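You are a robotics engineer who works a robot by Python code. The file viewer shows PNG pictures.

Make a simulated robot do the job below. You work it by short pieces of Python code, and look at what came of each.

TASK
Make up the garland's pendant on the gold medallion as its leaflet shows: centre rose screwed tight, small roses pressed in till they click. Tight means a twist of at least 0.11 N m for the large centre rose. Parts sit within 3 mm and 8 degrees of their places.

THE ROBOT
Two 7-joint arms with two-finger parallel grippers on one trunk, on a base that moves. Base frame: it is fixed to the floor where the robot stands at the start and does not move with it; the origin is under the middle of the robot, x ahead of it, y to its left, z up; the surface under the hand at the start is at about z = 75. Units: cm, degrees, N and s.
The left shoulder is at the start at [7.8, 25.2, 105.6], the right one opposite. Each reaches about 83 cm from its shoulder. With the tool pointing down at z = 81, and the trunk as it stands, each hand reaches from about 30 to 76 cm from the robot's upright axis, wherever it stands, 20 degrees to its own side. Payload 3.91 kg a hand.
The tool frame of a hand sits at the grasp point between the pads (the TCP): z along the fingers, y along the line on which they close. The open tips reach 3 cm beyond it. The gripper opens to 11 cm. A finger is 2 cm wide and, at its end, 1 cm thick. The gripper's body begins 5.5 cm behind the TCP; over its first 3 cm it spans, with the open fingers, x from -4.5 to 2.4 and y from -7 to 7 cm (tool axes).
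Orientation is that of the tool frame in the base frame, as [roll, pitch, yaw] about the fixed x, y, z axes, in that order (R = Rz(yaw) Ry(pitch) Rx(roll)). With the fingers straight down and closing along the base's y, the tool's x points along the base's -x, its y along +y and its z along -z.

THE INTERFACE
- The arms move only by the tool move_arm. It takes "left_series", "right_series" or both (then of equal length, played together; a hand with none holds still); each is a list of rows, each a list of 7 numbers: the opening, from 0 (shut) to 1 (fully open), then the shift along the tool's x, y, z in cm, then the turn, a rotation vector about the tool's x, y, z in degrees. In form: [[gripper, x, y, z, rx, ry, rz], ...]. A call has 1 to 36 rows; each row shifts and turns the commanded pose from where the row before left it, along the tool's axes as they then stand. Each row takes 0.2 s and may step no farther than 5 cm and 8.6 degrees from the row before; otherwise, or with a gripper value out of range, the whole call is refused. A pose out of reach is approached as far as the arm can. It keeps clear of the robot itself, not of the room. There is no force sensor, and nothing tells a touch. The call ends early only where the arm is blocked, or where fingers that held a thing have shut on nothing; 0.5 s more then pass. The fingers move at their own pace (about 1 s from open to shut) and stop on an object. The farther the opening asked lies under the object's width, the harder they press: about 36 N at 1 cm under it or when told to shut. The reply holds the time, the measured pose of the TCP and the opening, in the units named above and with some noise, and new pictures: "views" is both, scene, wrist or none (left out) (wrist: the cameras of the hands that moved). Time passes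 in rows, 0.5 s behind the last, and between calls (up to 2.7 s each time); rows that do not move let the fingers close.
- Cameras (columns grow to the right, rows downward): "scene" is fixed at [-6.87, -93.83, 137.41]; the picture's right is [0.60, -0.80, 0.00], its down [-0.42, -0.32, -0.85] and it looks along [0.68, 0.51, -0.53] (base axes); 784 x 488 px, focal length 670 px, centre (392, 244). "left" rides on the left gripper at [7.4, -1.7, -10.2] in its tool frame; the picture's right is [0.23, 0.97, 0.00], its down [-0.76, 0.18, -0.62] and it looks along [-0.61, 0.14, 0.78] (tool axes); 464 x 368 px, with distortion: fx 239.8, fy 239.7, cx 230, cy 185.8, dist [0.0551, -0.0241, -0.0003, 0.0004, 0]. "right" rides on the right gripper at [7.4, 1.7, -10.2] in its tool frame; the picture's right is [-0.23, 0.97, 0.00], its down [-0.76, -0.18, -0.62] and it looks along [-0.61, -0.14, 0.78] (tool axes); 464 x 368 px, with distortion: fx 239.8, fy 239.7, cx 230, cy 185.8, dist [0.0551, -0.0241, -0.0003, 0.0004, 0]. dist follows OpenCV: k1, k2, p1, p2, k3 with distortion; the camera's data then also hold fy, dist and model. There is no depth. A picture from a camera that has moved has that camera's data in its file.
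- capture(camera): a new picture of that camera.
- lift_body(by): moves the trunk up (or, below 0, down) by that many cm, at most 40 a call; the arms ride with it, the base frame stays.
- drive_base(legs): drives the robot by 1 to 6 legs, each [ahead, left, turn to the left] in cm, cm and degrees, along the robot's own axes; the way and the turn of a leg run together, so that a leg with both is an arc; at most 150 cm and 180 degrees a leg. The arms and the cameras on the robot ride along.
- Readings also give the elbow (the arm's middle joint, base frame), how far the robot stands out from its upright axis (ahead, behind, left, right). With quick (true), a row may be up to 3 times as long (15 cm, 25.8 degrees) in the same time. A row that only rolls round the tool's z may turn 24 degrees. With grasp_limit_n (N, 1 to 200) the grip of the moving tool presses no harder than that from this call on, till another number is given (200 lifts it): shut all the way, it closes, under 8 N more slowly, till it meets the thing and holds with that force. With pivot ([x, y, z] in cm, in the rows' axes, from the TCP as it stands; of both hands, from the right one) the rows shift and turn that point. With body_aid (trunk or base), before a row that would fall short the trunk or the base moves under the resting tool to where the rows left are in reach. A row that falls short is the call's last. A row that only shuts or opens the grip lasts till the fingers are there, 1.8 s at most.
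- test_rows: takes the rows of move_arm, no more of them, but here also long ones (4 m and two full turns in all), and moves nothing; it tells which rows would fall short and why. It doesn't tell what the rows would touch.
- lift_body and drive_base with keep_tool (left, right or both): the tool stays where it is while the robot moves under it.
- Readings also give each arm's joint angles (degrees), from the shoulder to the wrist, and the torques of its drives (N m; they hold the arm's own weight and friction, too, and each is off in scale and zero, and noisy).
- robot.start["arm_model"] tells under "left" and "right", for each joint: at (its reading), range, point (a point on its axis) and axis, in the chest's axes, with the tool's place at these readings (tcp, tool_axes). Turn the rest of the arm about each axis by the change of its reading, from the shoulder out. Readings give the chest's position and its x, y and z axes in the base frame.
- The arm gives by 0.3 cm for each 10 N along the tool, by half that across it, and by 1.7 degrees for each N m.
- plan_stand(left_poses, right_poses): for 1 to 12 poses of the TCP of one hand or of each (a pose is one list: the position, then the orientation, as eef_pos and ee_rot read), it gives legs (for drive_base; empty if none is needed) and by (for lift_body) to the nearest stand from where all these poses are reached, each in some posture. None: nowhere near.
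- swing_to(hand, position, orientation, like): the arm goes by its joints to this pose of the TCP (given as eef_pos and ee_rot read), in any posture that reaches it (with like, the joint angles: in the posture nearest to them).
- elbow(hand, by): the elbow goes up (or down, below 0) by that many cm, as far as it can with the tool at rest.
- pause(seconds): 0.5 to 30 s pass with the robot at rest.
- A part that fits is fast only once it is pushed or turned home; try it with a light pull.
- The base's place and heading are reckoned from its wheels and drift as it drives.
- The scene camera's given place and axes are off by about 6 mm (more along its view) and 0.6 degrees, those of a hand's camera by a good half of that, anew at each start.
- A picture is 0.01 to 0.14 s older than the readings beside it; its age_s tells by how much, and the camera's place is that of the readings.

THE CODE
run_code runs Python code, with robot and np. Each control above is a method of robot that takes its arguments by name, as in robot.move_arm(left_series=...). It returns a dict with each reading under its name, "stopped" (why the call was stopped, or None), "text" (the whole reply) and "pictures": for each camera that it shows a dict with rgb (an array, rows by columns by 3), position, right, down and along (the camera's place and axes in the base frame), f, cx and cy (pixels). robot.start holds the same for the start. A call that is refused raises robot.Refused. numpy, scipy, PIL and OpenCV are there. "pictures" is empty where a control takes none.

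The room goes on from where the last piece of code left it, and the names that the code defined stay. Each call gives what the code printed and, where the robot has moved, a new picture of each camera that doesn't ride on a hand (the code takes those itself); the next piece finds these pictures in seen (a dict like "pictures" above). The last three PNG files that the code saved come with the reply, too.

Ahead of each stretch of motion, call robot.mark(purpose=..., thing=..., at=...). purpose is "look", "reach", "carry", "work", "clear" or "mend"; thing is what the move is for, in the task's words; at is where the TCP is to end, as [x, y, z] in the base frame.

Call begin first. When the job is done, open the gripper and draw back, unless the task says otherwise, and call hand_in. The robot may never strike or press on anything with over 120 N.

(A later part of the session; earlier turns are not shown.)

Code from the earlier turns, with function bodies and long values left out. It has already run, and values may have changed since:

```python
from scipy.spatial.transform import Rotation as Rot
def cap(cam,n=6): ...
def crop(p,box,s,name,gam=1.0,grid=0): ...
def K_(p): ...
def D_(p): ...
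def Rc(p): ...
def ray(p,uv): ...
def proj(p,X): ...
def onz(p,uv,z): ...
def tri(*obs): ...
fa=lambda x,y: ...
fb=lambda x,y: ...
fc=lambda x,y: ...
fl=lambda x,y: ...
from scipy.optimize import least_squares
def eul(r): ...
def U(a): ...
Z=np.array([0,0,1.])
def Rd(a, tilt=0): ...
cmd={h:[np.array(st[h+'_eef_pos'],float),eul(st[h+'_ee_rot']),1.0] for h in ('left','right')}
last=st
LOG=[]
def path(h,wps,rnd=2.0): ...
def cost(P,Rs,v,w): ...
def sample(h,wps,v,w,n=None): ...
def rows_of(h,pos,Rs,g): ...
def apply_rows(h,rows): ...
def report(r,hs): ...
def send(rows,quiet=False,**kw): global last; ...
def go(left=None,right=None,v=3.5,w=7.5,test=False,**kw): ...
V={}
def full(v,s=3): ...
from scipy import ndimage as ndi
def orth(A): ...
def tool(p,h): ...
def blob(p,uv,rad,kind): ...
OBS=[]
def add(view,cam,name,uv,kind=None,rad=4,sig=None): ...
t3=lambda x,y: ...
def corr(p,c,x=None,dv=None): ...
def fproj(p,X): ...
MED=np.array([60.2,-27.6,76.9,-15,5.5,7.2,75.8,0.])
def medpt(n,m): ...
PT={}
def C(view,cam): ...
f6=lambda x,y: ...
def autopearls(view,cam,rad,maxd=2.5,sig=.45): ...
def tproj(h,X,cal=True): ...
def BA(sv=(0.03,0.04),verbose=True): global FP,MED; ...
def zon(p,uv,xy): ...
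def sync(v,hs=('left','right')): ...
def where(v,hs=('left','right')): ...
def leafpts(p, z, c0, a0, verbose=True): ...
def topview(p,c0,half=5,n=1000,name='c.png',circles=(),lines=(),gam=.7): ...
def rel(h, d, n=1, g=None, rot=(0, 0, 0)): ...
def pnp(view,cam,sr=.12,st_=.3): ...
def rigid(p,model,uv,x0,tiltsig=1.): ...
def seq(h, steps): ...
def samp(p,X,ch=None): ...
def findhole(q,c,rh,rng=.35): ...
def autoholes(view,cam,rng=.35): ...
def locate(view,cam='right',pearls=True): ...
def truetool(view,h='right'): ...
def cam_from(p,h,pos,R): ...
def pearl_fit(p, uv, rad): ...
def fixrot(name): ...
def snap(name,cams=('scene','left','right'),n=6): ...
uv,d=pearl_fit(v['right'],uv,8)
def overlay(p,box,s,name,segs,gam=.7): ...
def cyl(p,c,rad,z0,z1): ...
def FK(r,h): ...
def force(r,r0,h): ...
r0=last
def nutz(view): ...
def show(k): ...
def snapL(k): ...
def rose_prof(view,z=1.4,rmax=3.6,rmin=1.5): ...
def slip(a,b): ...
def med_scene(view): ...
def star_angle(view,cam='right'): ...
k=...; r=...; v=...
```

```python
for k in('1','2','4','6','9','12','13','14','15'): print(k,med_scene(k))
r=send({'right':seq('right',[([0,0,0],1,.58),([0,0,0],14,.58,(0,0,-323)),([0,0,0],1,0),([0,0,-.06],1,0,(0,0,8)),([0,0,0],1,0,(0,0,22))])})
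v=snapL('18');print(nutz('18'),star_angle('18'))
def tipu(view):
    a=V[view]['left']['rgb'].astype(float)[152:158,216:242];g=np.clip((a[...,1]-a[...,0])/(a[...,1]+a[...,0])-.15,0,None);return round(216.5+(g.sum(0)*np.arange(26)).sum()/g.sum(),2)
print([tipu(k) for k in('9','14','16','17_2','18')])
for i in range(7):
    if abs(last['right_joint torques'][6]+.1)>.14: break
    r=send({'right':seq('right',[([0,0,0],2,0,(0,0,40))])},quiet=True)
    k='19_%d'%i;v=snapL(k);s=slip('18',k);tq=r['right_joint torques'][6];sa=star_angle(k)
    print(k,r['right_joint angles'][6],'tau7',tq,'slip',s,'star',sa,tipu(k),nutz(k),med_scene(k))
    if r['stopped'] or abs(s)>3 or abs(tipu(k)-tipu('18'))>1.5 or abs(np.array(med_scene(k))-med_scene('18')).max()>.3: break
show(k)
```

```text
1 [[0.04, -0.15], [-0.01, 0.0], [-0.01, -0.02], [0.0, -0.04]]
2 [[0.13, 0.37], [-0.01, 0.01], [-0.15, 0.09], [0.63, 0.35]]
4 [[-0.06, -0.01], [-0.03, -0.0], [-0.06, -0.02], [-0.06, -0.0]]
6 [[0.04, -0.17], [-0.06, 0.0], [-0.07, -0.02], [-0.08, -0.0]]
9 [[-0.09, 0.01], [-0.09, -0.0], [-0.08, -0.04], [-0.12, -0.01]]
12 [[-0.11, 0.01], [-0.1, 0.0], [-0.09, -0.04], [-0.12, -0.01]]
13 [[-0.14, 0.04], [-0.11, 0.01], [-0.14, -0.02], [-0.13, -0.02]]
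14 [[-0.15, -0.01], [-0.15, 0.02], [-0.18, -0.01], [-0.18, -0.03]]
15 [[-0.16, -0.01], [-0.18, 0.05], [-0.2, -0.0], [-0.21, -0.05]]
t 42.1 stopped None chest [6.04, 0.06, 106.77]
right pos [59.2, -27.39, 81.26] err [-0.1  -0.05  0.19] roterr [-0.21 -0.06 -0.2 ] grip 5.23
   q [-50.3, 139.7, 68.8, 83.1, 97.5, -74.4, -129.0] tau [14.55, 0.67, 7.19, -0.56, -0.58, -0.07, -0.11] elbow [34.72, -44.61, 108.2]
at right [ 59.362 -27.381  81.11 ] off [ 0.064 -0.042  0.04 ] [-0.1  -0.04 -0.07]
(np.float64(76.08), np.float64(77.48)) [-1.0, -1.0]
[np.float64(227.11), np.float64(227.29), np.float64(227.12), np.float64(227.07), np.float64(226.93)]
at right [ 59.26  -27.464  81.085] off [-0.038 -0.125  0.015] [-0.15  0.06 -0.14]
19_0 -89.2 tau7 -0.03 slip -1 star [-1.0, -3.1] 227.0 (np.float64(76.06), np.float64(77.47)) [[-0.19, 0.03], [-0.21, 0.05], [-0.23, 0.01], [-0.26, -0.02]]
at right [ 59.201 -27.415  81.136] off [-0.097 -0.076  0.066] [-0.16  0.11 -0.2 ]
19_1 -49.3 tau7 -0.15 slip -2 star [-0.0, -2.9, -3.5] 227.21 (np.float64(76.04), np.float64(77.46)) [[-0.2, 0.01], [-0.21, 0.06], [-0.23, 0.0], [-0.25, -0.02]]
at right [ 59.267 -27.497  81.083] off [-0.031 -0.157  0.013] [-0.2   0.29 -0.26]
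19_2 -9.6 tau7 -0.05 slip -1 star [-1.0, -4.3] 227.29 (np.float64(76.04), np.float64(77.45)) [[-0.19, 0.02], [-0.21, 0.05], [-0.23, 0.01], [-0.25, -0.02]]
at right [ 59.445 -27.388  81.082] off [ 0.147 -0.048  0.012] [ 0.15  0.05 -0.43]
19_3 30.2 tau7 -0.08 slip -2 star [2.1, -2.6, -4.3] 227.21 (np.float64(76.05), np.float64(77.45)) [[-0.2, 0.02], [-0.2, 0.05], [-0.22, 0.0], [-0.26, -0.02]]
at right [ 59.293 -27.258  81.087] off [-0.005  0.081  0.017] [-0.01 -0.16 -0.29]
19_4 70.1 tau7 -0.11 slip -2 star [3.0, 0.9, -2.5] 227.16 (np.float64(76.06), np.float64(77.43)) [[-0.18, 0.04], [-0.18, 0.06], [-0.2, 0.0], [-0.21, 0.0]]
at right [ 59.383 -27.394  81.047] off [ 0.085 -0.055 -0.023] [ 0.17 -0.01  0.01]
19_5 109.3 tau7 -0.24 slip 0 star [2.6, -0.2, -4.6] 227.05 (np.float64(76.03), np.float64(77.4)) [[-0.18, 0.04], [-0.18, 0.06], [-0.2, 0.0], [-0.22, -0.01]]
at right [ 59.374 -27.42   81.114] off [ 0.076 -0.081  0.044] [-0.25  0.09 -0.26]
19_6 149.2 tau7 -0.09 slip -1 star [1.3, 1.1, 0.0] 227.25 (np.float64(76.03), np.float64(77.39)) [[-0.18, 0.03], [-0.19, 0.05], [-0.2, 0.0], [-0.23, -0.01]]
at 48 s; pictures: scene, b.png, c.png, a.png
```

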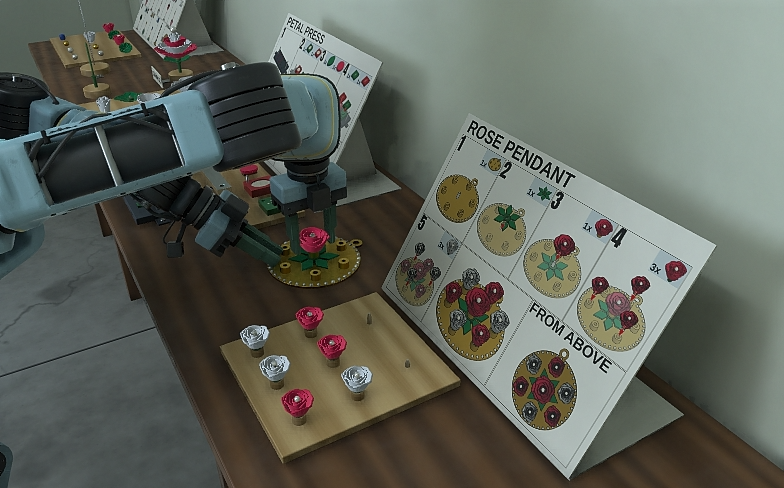

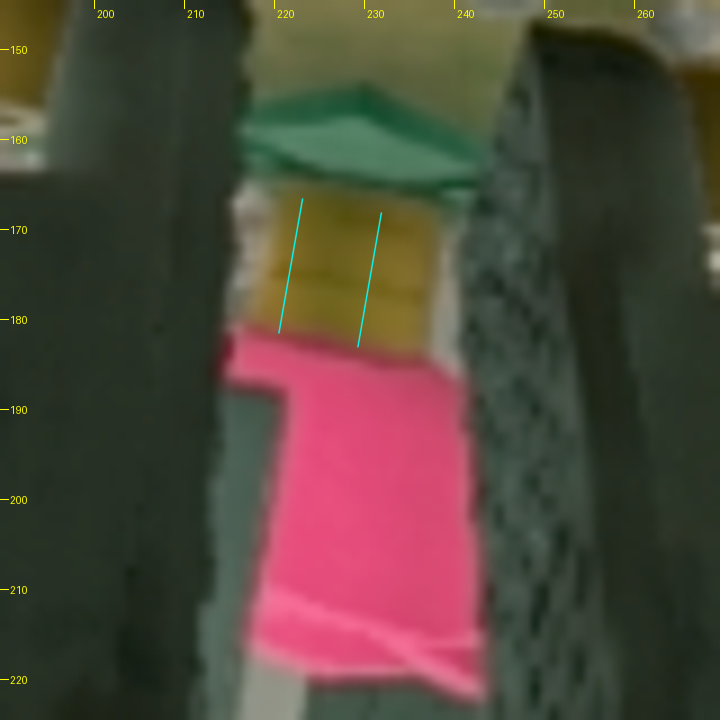

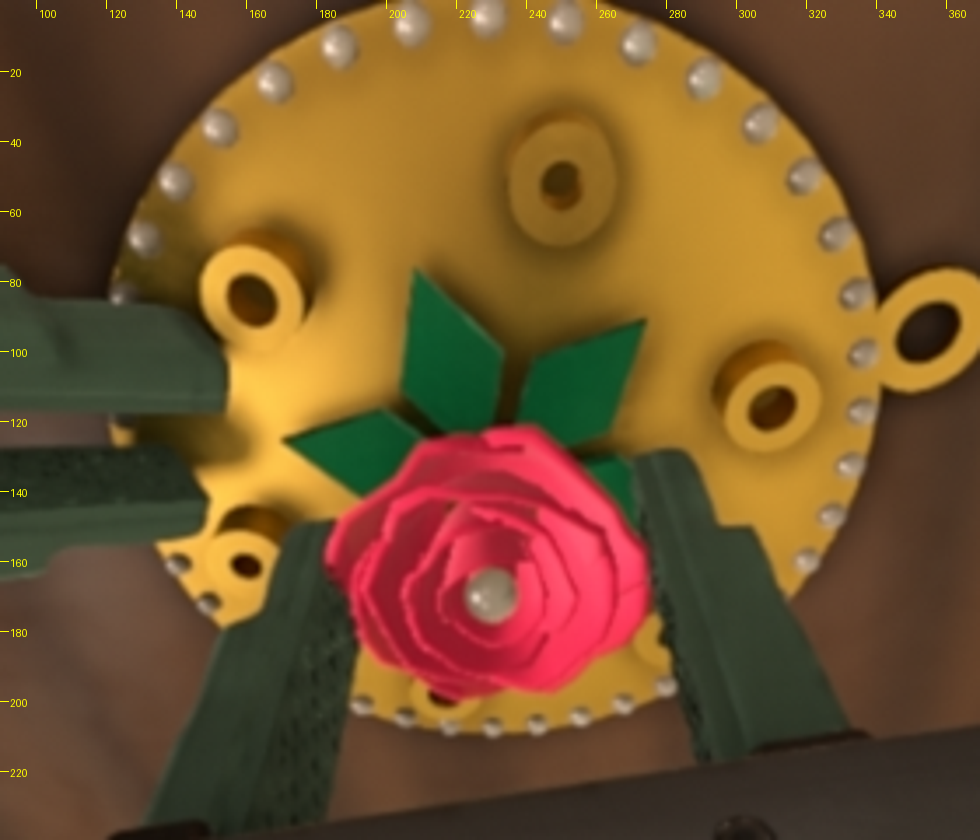

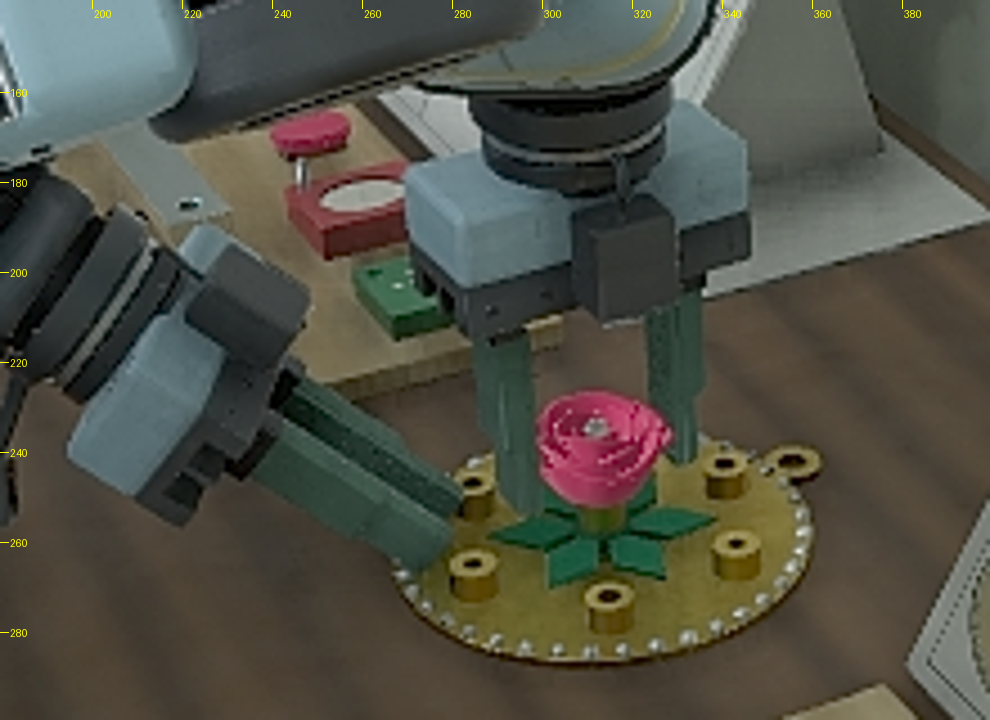

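```python
r=send({'right':seq('right',[([0,0,0],1,.58),([0,0,0],13,.58,(0,0,-300)),([0,0,0],1,0),([0,0,-.04],1,0,(0,0,8)),([0,0,0],2,0,(0,0,32))])})
v=snapL('20');print(nutz('20'),star_angle('20'),tipu('20'),'slip vs. expected -60/60:',slip('19_6','20'),slip('20','19_6'));k='20'
for i in range(6):
    if last['right_joint torques'][6]+.1>.14: break
    r=send({'right':seq('right',[([0,0,0],2,0,(0,0,45))])},quiet=True)
    k='21_%d'%i;v=snapL(k);s=slip('20',k);tq=r['right_joint torques'][6];sa=star_angle(k)
    print(k,r['right_joint angles'][6],'tau7',tq,'slip',s,'star',sa,tipu(k),nutz(k),med_scene(k))
    if r['stopped'] or abs(s)>3 or abs(tipu(k)-tipu('18'))>1.5 or abs(np.array(med_scene(k))-med_scene('18')).max()>.3: break
show(k)
```

```text
t 53.3 stopped None chest [5.87, -0.01, 107.4]
right pos [59.28, -27.54, 81.07] err [-0.02 -0.2   0.04] roterr [ 0.1   0.17 -0.2 ] grip 5.24
   q [-51.2, 139.9, 68.8, 82.6, 97.5, -73.9, -109.2] tau [15.33, 0.67, 7.36, -0.14, -0.03, 0.03, -0.06] elbow [35.02, -44.6, 108.17]
at right [ 59.383 -27.352  81.073] off [ 0.085 -0.013  0.043] [ 0.14  0.11 -0.24]
(np.float64(76.03), np.float64(77.37)) [-1.3, -0.2, -1.8] 227.01 slip vs. expected -60/60: -62 -29
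at right [ 59.412 -27.319  80.911] off [ 0.114  0.02  -0.119] [ 0.08 -0.12 -0.17]
21_0 -64.2 tau7 -0.08 slip 0 star [-1.5, -3.0] 227.05 (np.float64(76.02), np.float64(77.35)) [[-0.19, 0.04], [-0.2, 0.05], [-0.2, -0.0], [-0.23, -0.03]]
at right [ 59.295 -27.412  81.003] off [-0.003 -0.073 -0.027] [ 0.05 -0.09  0.11]
21_1 -19.5 tau7 -0.07 slip 1 star [-0.4, -3.9] 227.26 (np.float64(75.99), np.float64(77.35)) [[-0.18, 0.04], [-0.19, 0.06], [-0.21, 0.0], [-0.23, -0.01]]
at right [ 59.399 -27.51   81.023] off [ 0.101 -0.171 -0.007] [-0.02 -0.02  0.01]
21_2 24.9 tau7 0.02 slip -7 star [2.9, -5.0, -19.9] 226.56 (np.float64(76.07), np.float64(77.37)) [[0.11, -0.13], [-0.64, -0.43], [0.53, 0.37], [0.11, 0.46]]
at 56 s; pictures: scene, b.png, c.png, a.png
```

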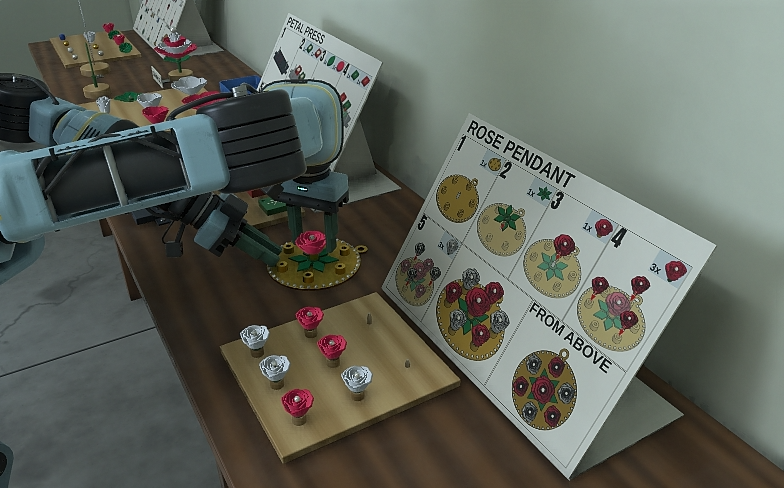

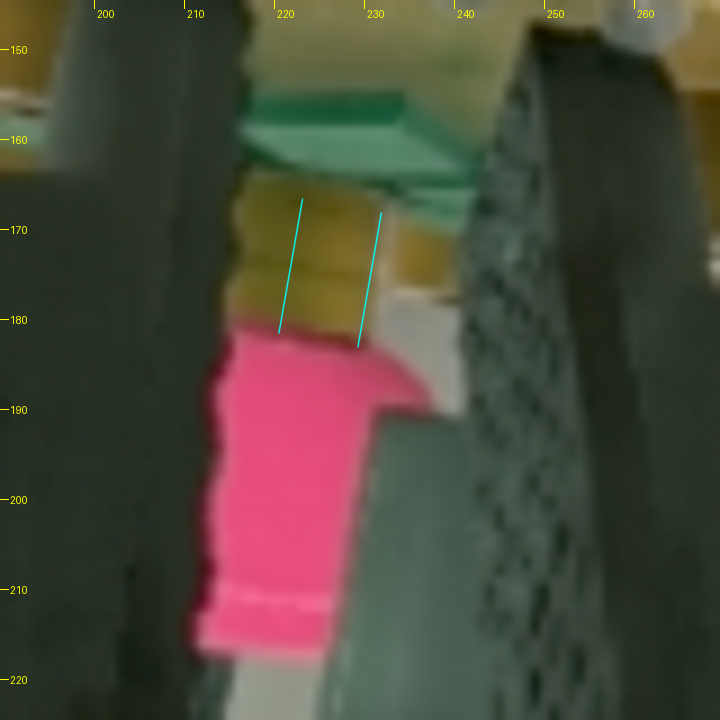

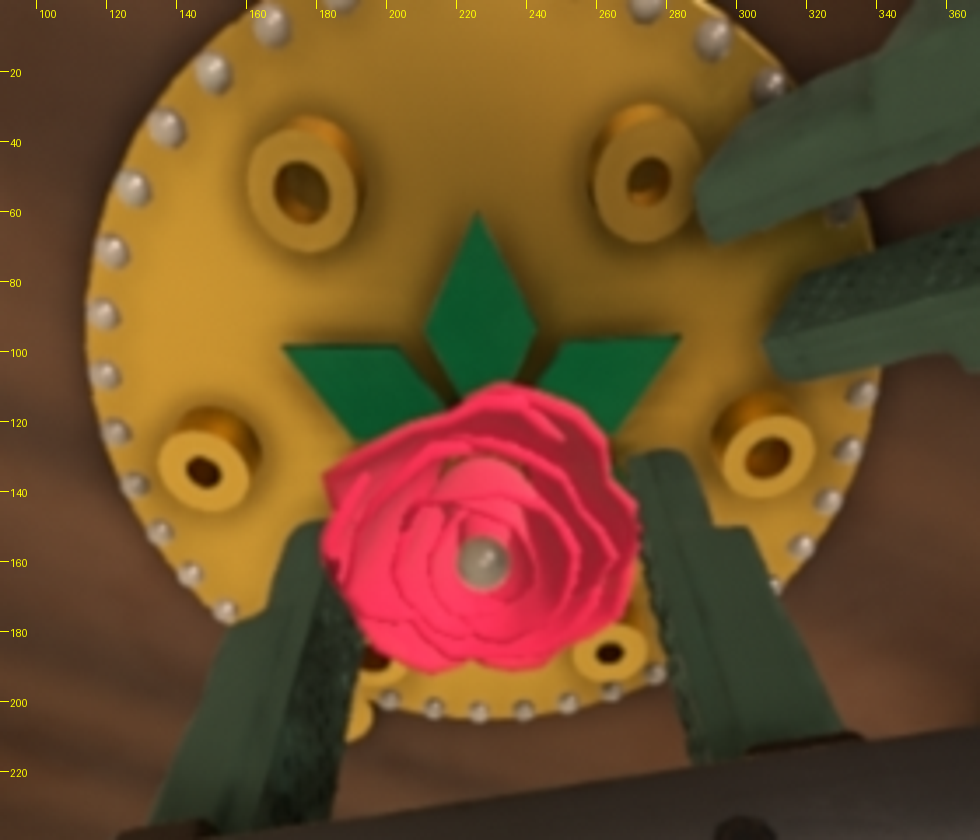

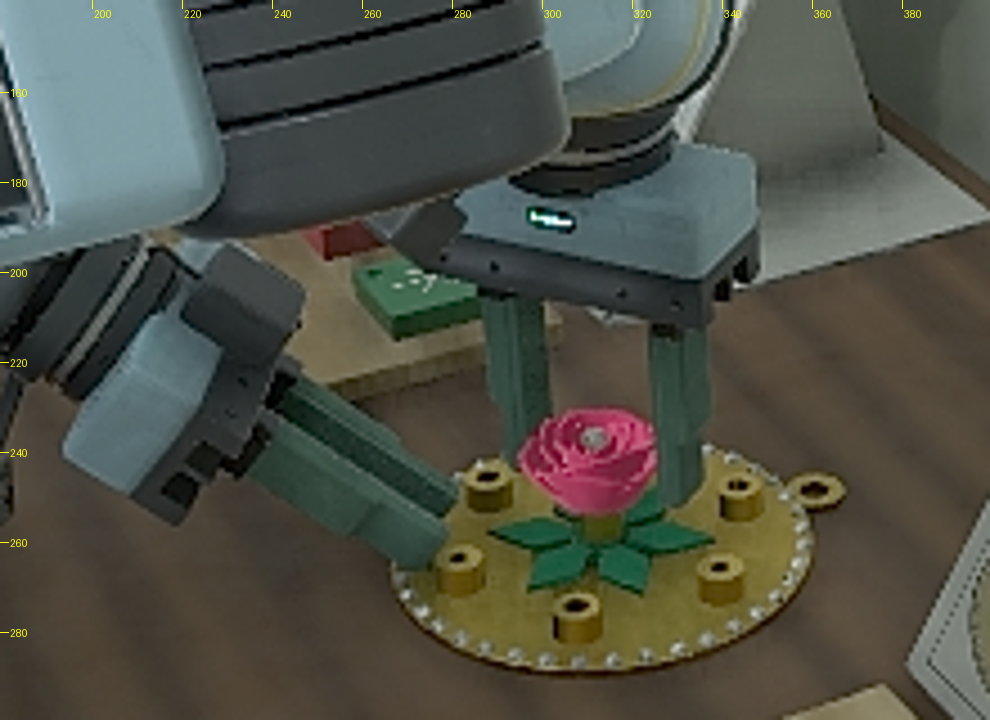

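```python
MED0=MED.copy()
def fitmed(view,cam='right',guess=None,rng=.35,pearls=True,zfree=True):
    # medallion pose (x,y,yaw) as seen from this view, camera taken as given
    global MED
    if guess is not None: MED=MED.copy();MED[[0,1,3]]=guess
    q=C(view,cam);dz=0
    for it in range(3):
        OBS[:]=[o for o in OBS if not(o[:2]==(view,cam) and o[2][0] in 'sp')]
        import io,contextlib
        with contextlib.redirect_stdout(io.StringIO()):
            autoholes(view,cam,rng)
            if pearls: autopearls(view,cam,8,4 if it==0 else 2,sig=.6)
        g=[o for o in OBS if o[:2]==(view,cam) and o[2][0] in 'sp']
        uv=np.array([o[3] for o in g]);sg=np.array([o[4] for o in g])[:,None]
        def f(x):
            m=MED.copy();m[[0,1,3]]=x[:3];return np.r_[((fproj(q,np.array([medpt(o[2],m) for o in g])+Z*x[3])-uv)/sg).ravel(),x[3]/(.15 if zfree else .01)]
        s=least_squares(f,np.r_[MED[[0,1,3]],0],loss='soft_l1');MED=MED.copy();MED[[0,1,3]]=s.x[:3]
    print('med',view,s.x.round(3),[o[2] for o in g if o[2][0]=='s'],len(g),'rms',np.sqrt(np.mean((s.fun[:-1].reshape(-1,2)*sg)**2)).round(2))
    OBS[:]=[o for o in OBS if not(o[:2]==(view,cam) and o[2][0] in 'sp')]
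    return s.x
fitmed('21_1',guess=[59.3,-27.36,-15]);print(star_angle('21_1'))
q=C('21_2','right');fs=lambda x,y:(90+x/3.5,y/3.5)
a,b=onz(q,fs(203,471),MED[2]),onz(q,fs(768,456),MED[2]);c=(a+b)/2;an=np.degrees(np.arctan2(*(b-a)[1::-1]))-120
fitmed('21_2',guess=[c[0],c[1],an]);print(star_angle('21_2'))
for k in('12','16','20','21_0','21_1','21_2'): print(k,force(V[k]['r'],V['2']['r'],'left'),force(V[k]['r'],r0,'right'),V[k]['r']['left_eef_pos'],V[k]['r']['right_grip_width'])
t7=[l[0]['right_joint torques'][6] for l in LOG[:-1]];print(np.mean(t7),np.std(t7))
print(cmd['right'][0])
topview(q,[MED[0],MED[1],75.98],half=8,circles=(.45,4.25),lines=np.arange(MED[3]+30,360,60),gam=1)
```

```text
med 21_1 [ 59.218 -27.331 -14.604   0.036] ['s3', 's4', 's5'] 28 rms 0.35
[1.2, -0.6, -1.4]
med 21_2 [ 58.653 -27.478 -26.271   0.025] ['s1', 's2', 's3', 's4', 's5'] 27 rms 0.37
[1.3, 0.0, -1.4]
12 [-1.2  0.9 -6.2] [-0.2  0.2 -0.9] [53.88, -21.51, 78.05] 5.11
16 [ 0.4 -0.3 -6.9] [-1.7  0.2 -1.5] [53.77, -21.46, 78.11] 5.21
20 [ 0.2  0.4 -7.3] [-1.6 -0.5  1.1] [53.76, -21.47, 78.12] 5.24
21_0 [ 2.3 -2.4 -8.7] [-0.4  0.8  0.8] [53.76, -21.47, 78.12] 5.24
21_1 [ 0.5 -0.2 -7.1] [-0.3  1.5  1.3] [53.75, -21.47, 78.12] 5.24
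21_2 [ 3.9 -4.1 -8.5] [-4.3  5.2  0.8] [53.79, -21.29, 78.12] 5.11
-0.1084375 0.05374182350599949
[ 59.298 -27.339  81.03 ]
at 56 s; pictures: c.png
```

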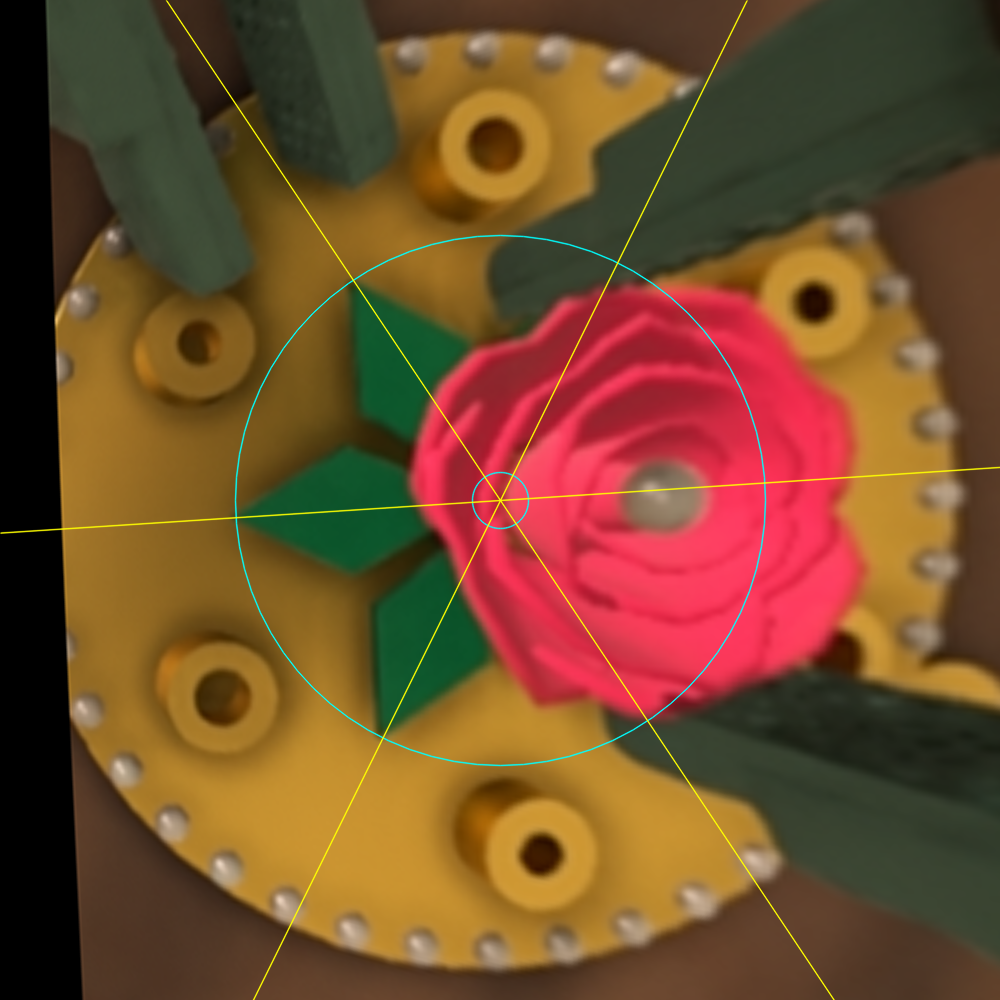

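```python
c=np.r_[MED[:2],0];p=cmd['right'][0]*[1,1,0]
d=Rot.from_euler('z',-4,degrees=True).apply(p-c)+c-p
r=send({'left':seq('left',[([0,0,-.25],2),([0,0,0],2)]),'right':seq('right',[([0,0,0],2),(d,2,0,(0,0,4))])},grasp_limit_n=22)
v=snapL('22');print(force(r,V['2']['r'],'left'),force(r,r0,'right'),slip('21_2','22'))
fitmed('22',guess=[MED[0],MED[1],MED[3]-2]);print(star_angle('22'));show('22')
```

```text
t 56.9 stopped None chest [6.0, -0.03, 106.83]
left pos [53.75, -21.28, 78.11] err [0.14 0.13 0.56] roterr [-1.1  -0.2  -0.22] grip 1.66
   q [108.1, -3.7, -100.4, 78.9, -142.6, 38.9, -125.1] tau [11.44, -0.52, 3.06, -0.92, 0.12, 0.41, 0.09] elbow [39.54, 20.2, 96.87]
right pos [59.31, -27.78, 81.05] err [ 0.   -0.4   0.02] roterr [-0.1  -0.02  0.7 ] grip 5.05
   q [-46.4, 141.0, 62.2, 82.9, 101.5, -70.8, 28.1] tau [15.24, 5.13, 9.55, 0.23, 1.57, 1.16, 0.68] elbow [35.15, -44.18, 109.39]
at right [ 59.228 -27.584  81.037] off [-0.078 -0.199  0.007] [-0.24 -0.12  0.65]
[  4.4  -4.7 -12.6] [-0.7  8.   0.9] 0
med 22 [ 58.669 -27.508 -27.733   0.015] ['s1', 's2', 's3', 's4', 's5'] 25 rms 0.22
[1.5, -0.1, -1.2]
at 57 s; pictures: scene, b.png, c.png, a.png
```

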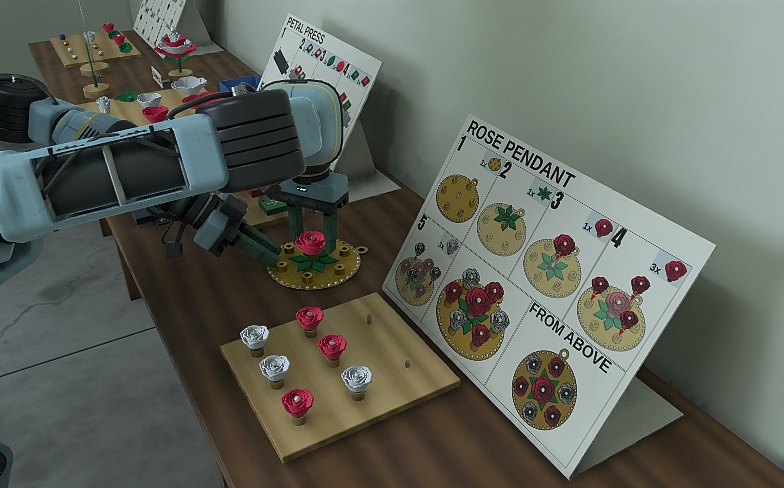

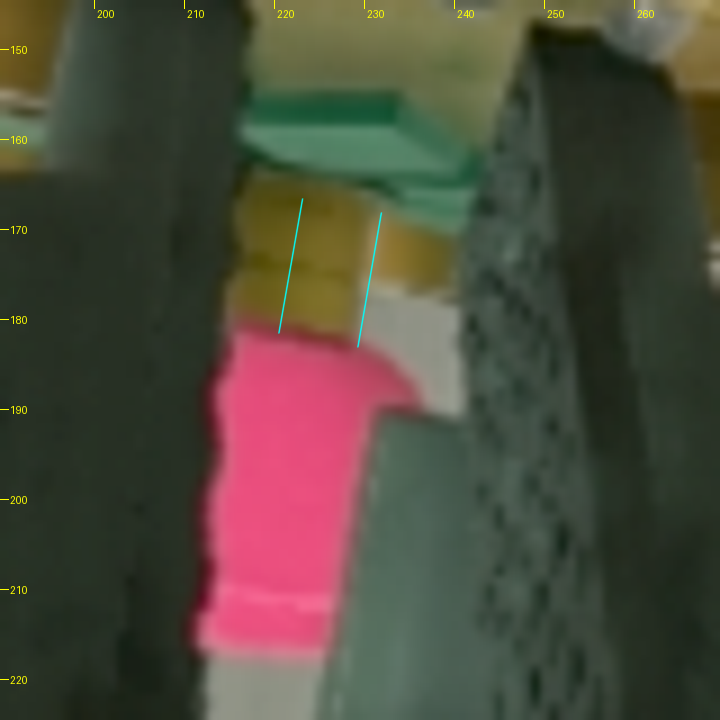

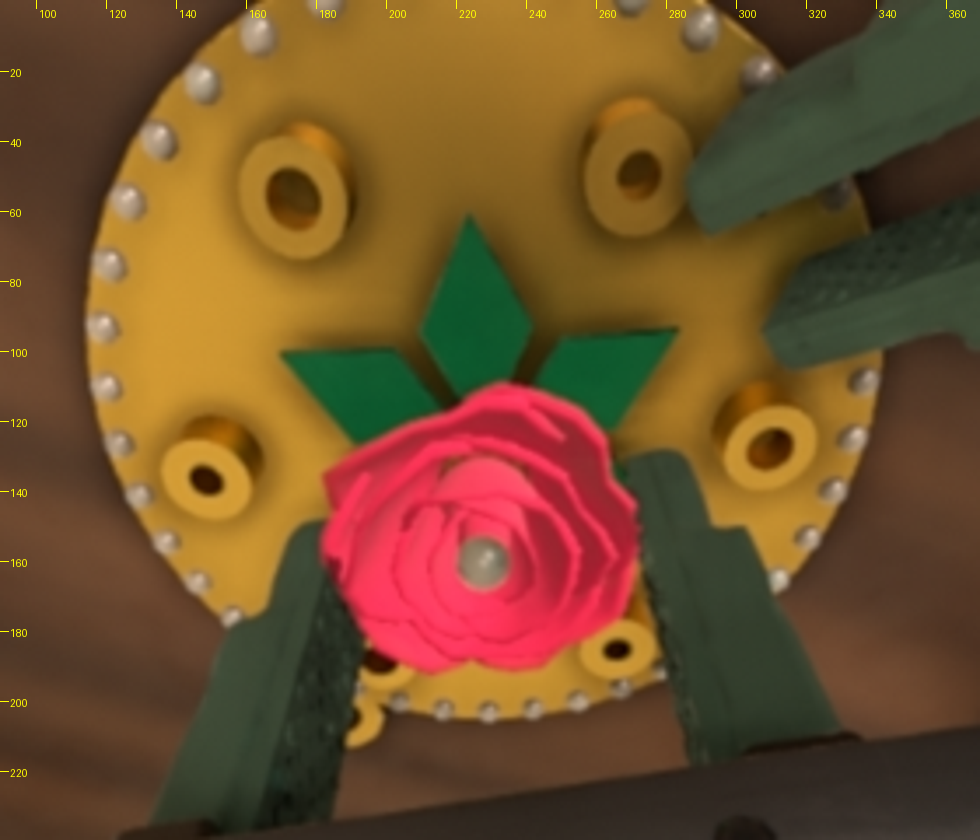

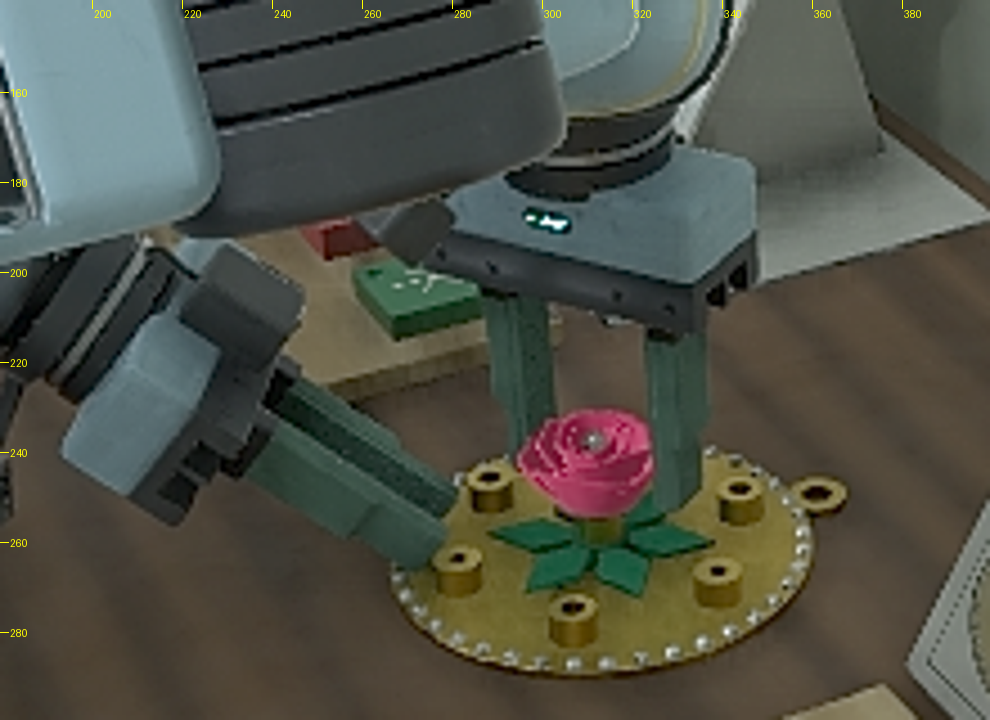

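```python
robot.mark(purpose='clear',thing='large centre rose',at=[59.3,-27.4,85])
r=send({'right':seq('right',[([0,0,0],1,.6)])},quiet=True)
v=snapL('23');fitmed('23');print(star_angle('23'))
g=np.r_[PT['r3'][:2],81.15];p=cmd['right'][0];pl=cmd['left'][0]
robot.mark(purpose='reach',thing='first small red rose',at=g.tolist())
def arch(p,g,top,a0,a1,gr0=None,gr1=None,up=2.8,dn=2.8):
    e=(g-p)*[1,1,0];e/=np.linalg.norm(e);A=lambda t:Rd(a0+(a1-a0)*t)
    return [(p+Z*up,None,gr0),(np.r_[p[:2],top]+e*1.2,A(.08),gr0),(np.r_[g[:2],top]-e*1.2,A(.92),gr1),(g+Z*dn,A(1),gr1),(g,A(1),gr1)]
def yaw(): x=cmd['right'][1][:,0];return np.degrees(np.arctan2(x[1],x[0]))%360
r=go(right=arch(p,g,85.2,yaw(),153,.6,.5),left=[(pl+Z*.2,None,None)],v=3,w=8)
v=snapL('24');full(v)
```

```text
at right [ 59.328 -27.342  81.054] off [0.022 0.042 0.024] [0.03 0.2  0.07]
med 23 [ 58.69  -27.818 -27.669   0.039] ['s1', 's3', 's4', 's5'] 25 rms 0.31
[1.0, -0.2, -1.2]
t 60.7 stopped None chest [6.02, 0.03, 106.74]
left pos [53.77, -21.3, 78.11] err [0.16 0.11 0.36] roterr [-0.98 -0.03 -0.29] grip 1.66
   q [108.0, -4.0, -100.6, 78.5, -142.4, 39.1, -125.1] tau [14.37, -0.96, 4.65, -0.51, -0.15, 0.14, 0.07] elbow [39.47, 20.42, 96.99]
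right pos [44.0, -41.02, 81.25] err [ 0.01 -0.04  0.1 ] roterr [-0.13  0.4   0.  ] grip 5.65
   q [-34.1, 105.9, 52.3, 113.5, 89.9, -74.0, 64.2] tau [8.21, 7.05, 7.54, 0.1, -0.09, 0.09, -0.07] elbow [19.19, -56.35, 108.75]
at right [ 44.129 -41.088  81.128] off [ 0.135 -0.103 -0.022] [-0.04  0.25  0.12]
at 61 s; pictures: scene, a.png, b.png, c.png
```

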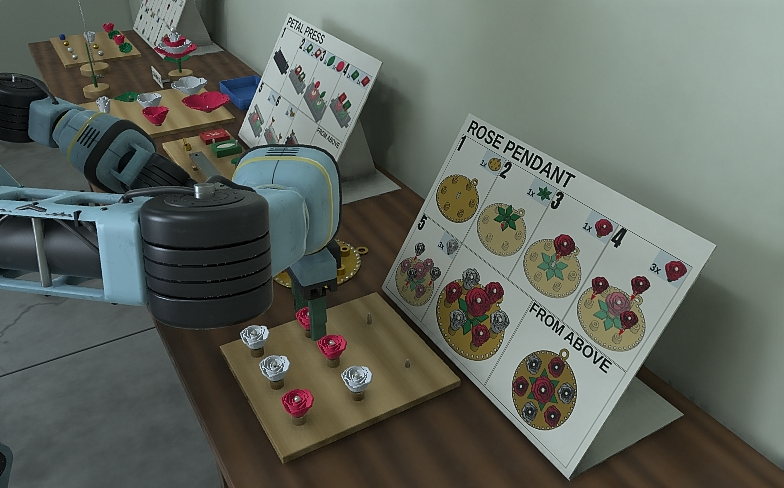

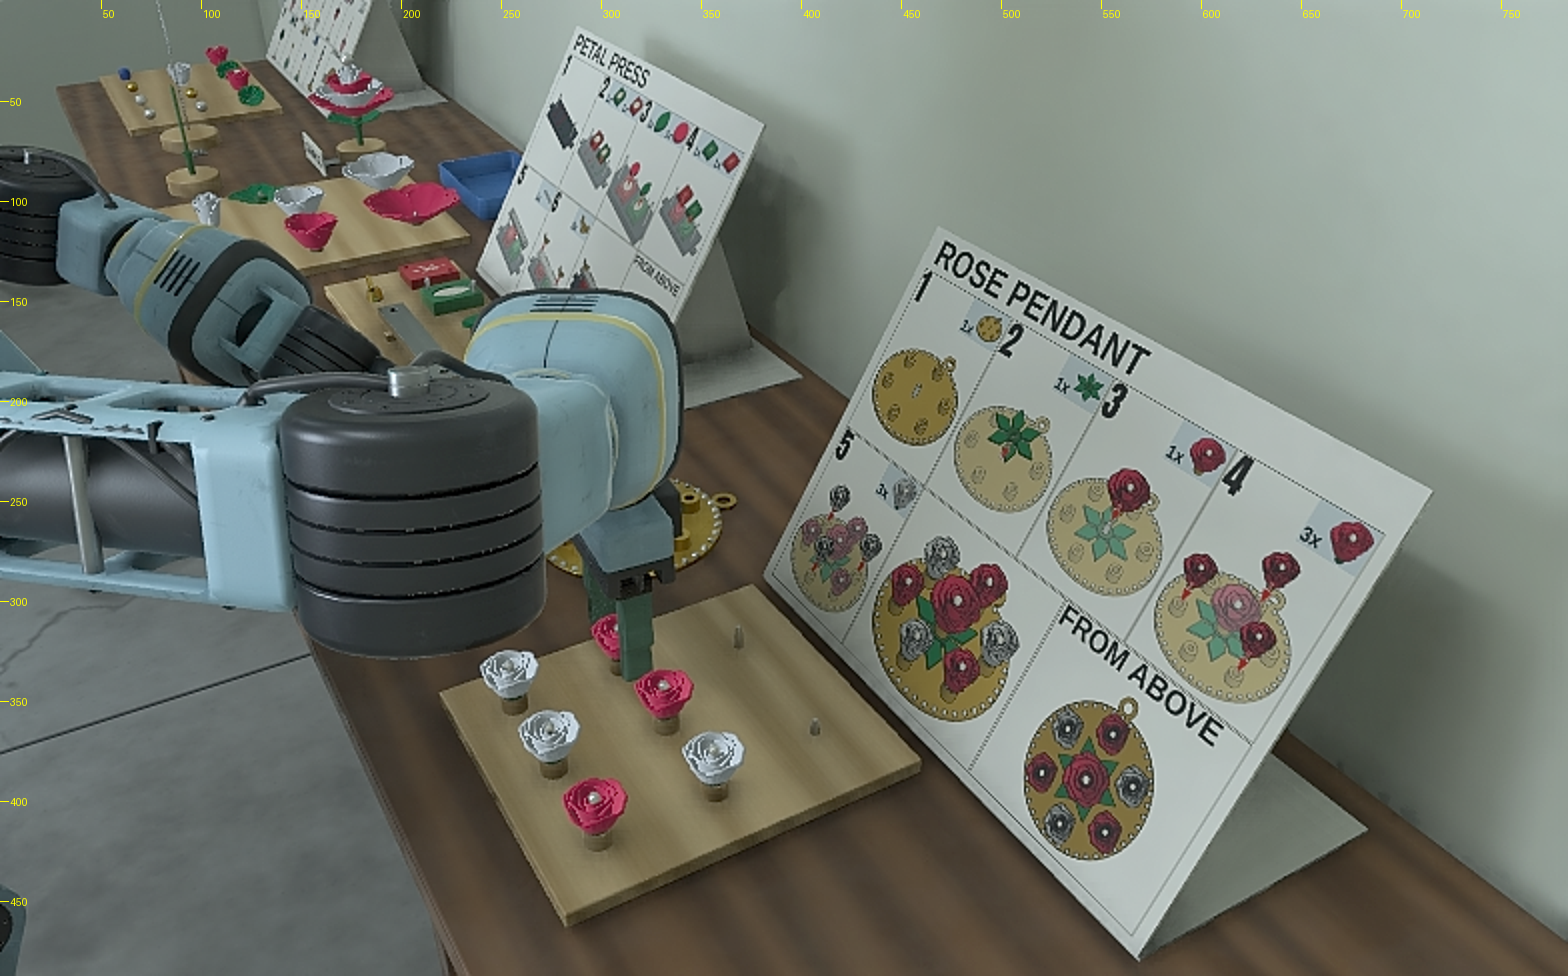

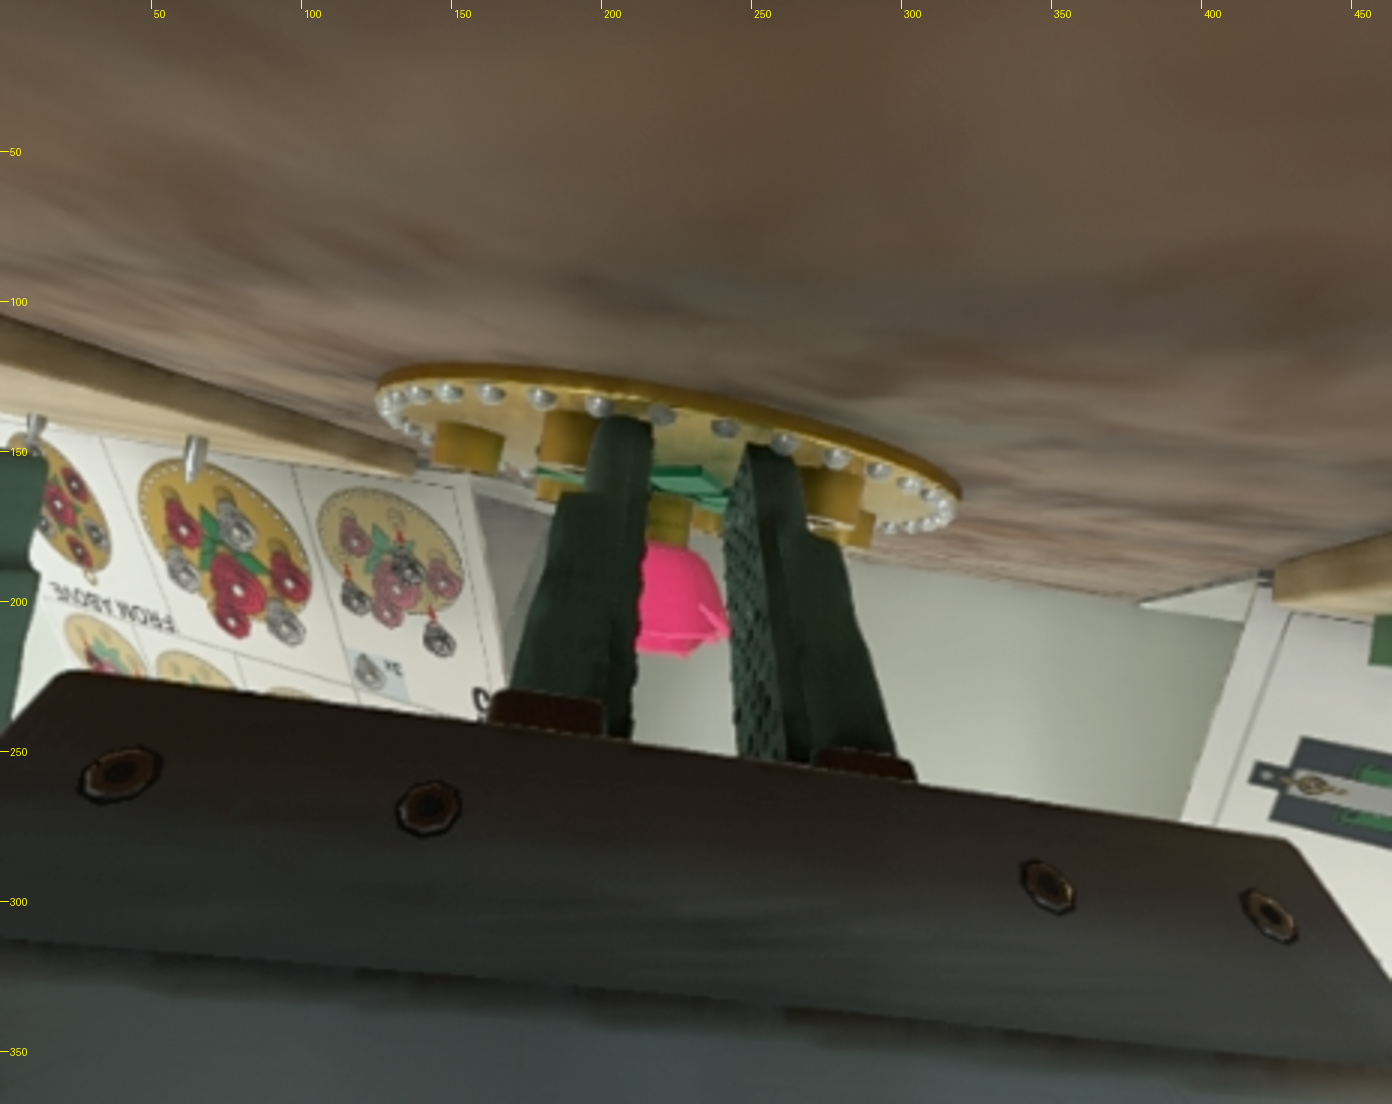

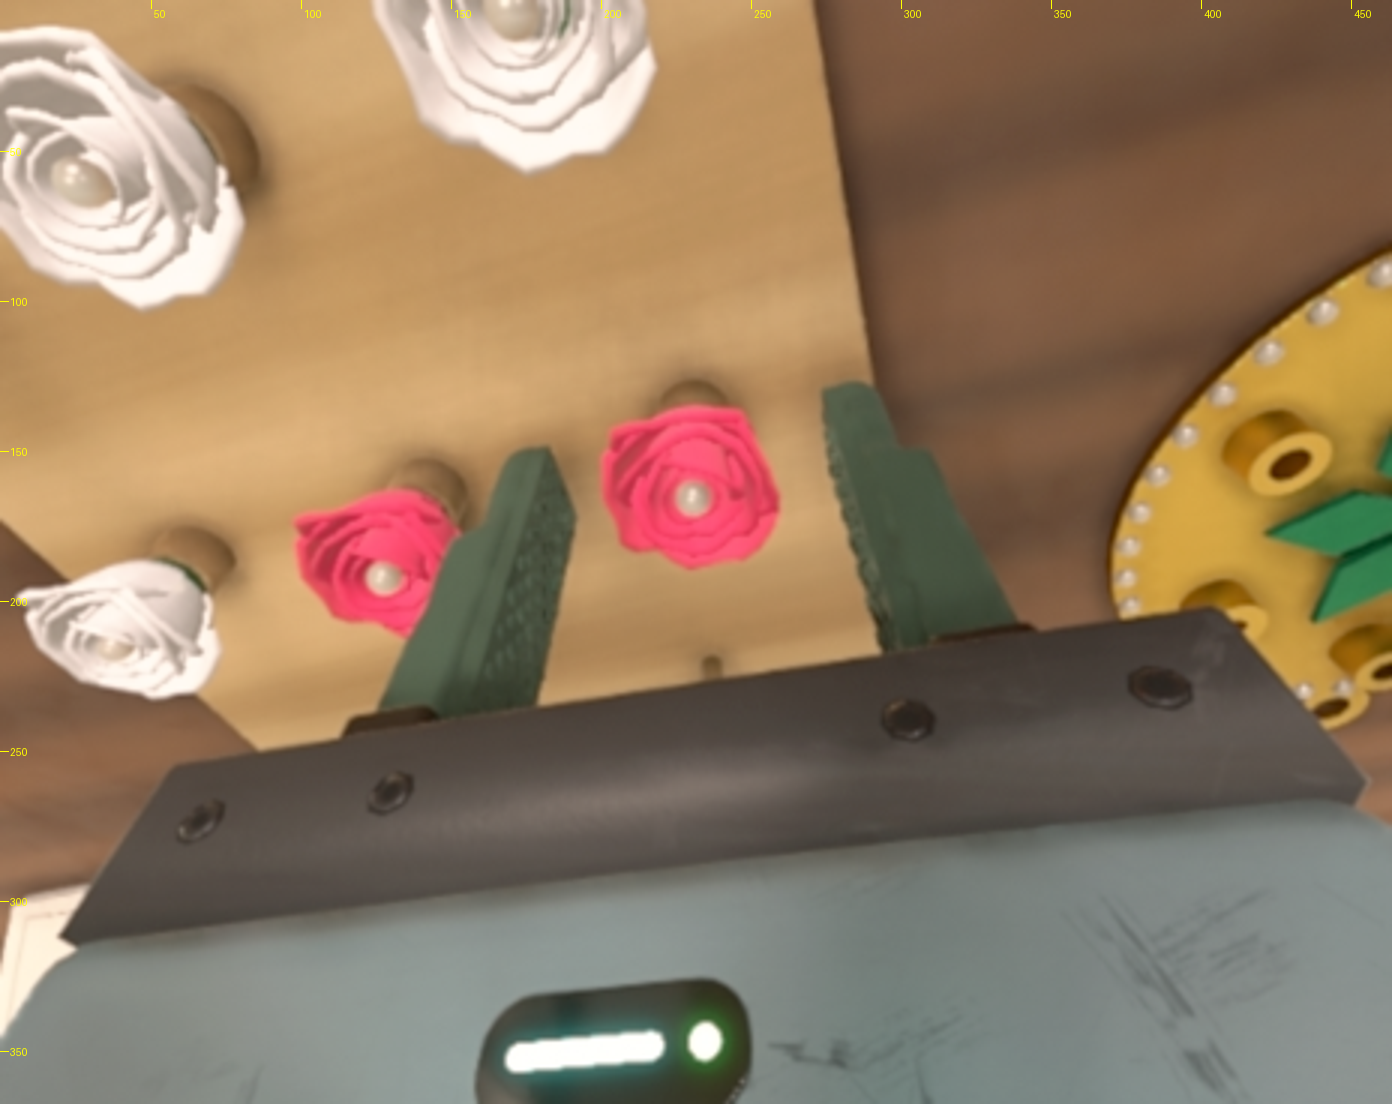

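```python
uv,d=pearl_fit(v['right'],t3(693,498),6);q=C('24','right');T=tproj('right',None)
print(uv,d,'tool',onz(T,uv,81.15-79.82),'world',onz(q,uv,79.82),PT['r3'])
u2,_=pearl_fit(v['right'],t3(384,579),6);print('r2',onz(q,u2,79.82),PT['r2'])
print('w1',onz(q,t3(80,183),79.82),PT['w1'],'w3',onz(q,t3(114,646),79.82),onz(C('0','scene'),fa(853,573),79.82),'w2',onz(q,t3(518,13),79.82),PT['w2'])
PT['w3']=PT['r1']+PT['r2']-PT['w1'];print(PT['w3'])
qs=C('0','scene');c=PT['r1'];dd=qs['position']-c;dd[2]=0;dd/=np.linalg.norm(dd)
print('holder bottom/top',zon(qs,fa(503,873),(c+dd*.85)[:2]),zon(qs,fa(500,826),(c+dd*.85)[:2]))
topview(q,[PT['r3'][0],PT['r3'][1],79.5],half=3,n=700,circles=(1.7,2),lines=range(0,360,45),gam=1.5)
```

```text
[230.982 166.246] (9.94135570526123, 10.366437911987305) tool [0.038 0.053 1.33 ] world [ 43.978 -40.92   79.82 ] [ 43.994 -40.984  79.827]
r2 [ 41.322 -47.381  79.82 ] [ 41.339 -47.466  79.809]
w1 [ 33.946 -44.354  79.82 ] [ 33.931 -44.441  79.831] w3 [ 38.655 -53.754  79.82 ] [ 38.595 -54.064  79.82 ] w2 [ 36.68  -37.855  79.82 ] [ 36.562 -37.871  79.758]
[ 38.687 -53.936  79.755]
holder bottom/top [ 30.631 -51.471  76.238] [ 30.661 -51.498  77.553]
at 61 s; pictures: c.png
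```

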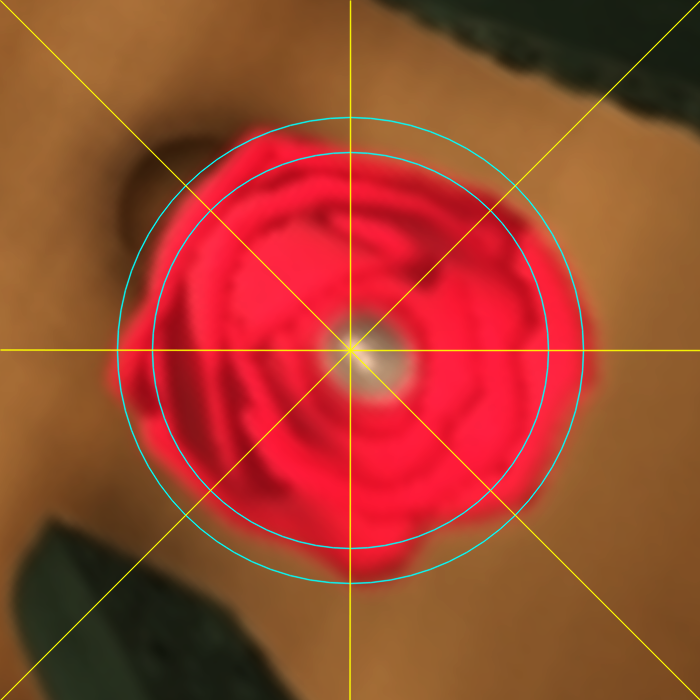

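```python
def grab(k,N=25,pre=None):
    steps=([(pre,1,.42)] if pre is not None else [])+[([0,0,0],1,0)]
    r=send({'right':seq('right',steps)},grasp_limit_n=N,quiet=True);v=snap(k,cams=('right',));print('grip',r['right_grip_width']);return r,v
r,v=grab('25',pre=[0,.05,0]);uv,d=pearl_fit(v['right'],uv,6);print(uv,onz(T,uv,1.33))
assert 3<r['right_grip_width']<4.4
s=medpt('s0',MED);g=np.r_[s[:2],82.0]
robot.mark(purpose='carry',thing='first small red rose to the socket at the loop',at=[s[0],s[1],80.2])
r=go(right=arch(cmd['right'][0],g,84.8,yaw(),152.4,up=2.3,dn=1.5),v=2.8,w=8)
v=snapL('26');full(v)
```

```text
at right [ 44.085 -40.893  81.14 ] off [ 0.092  0.041 -0.01 ] [-0.18  0.05  0.01]
grip 3.43
[230.558 166.939] [-0.005  0.018  1.33 ]
t 64.5 stopped None chest [5.93, 0.03, 107.23]
right pos [63.69, -30.57, 82.05] err [ 0.14 -0.2   0.05] roterr [ 0.09 -0.05  0.1 ] grip 3.43
   q [-47.8, 145.1, 61.3, 68.0, 106.9, -72.0, 55.8] tau [15.73, 0.81, 6.82, -1.39, -0.2, 0.18, -0.05] elbow [36.56, -42.43, 109.4]
at right [ 63.661 -30.505  82.027] off [ 0.108 -0.138  0.027] [0.11 0.04 0.17]
at 65 s; pictures: scene, a.png, b.png, c.png
```

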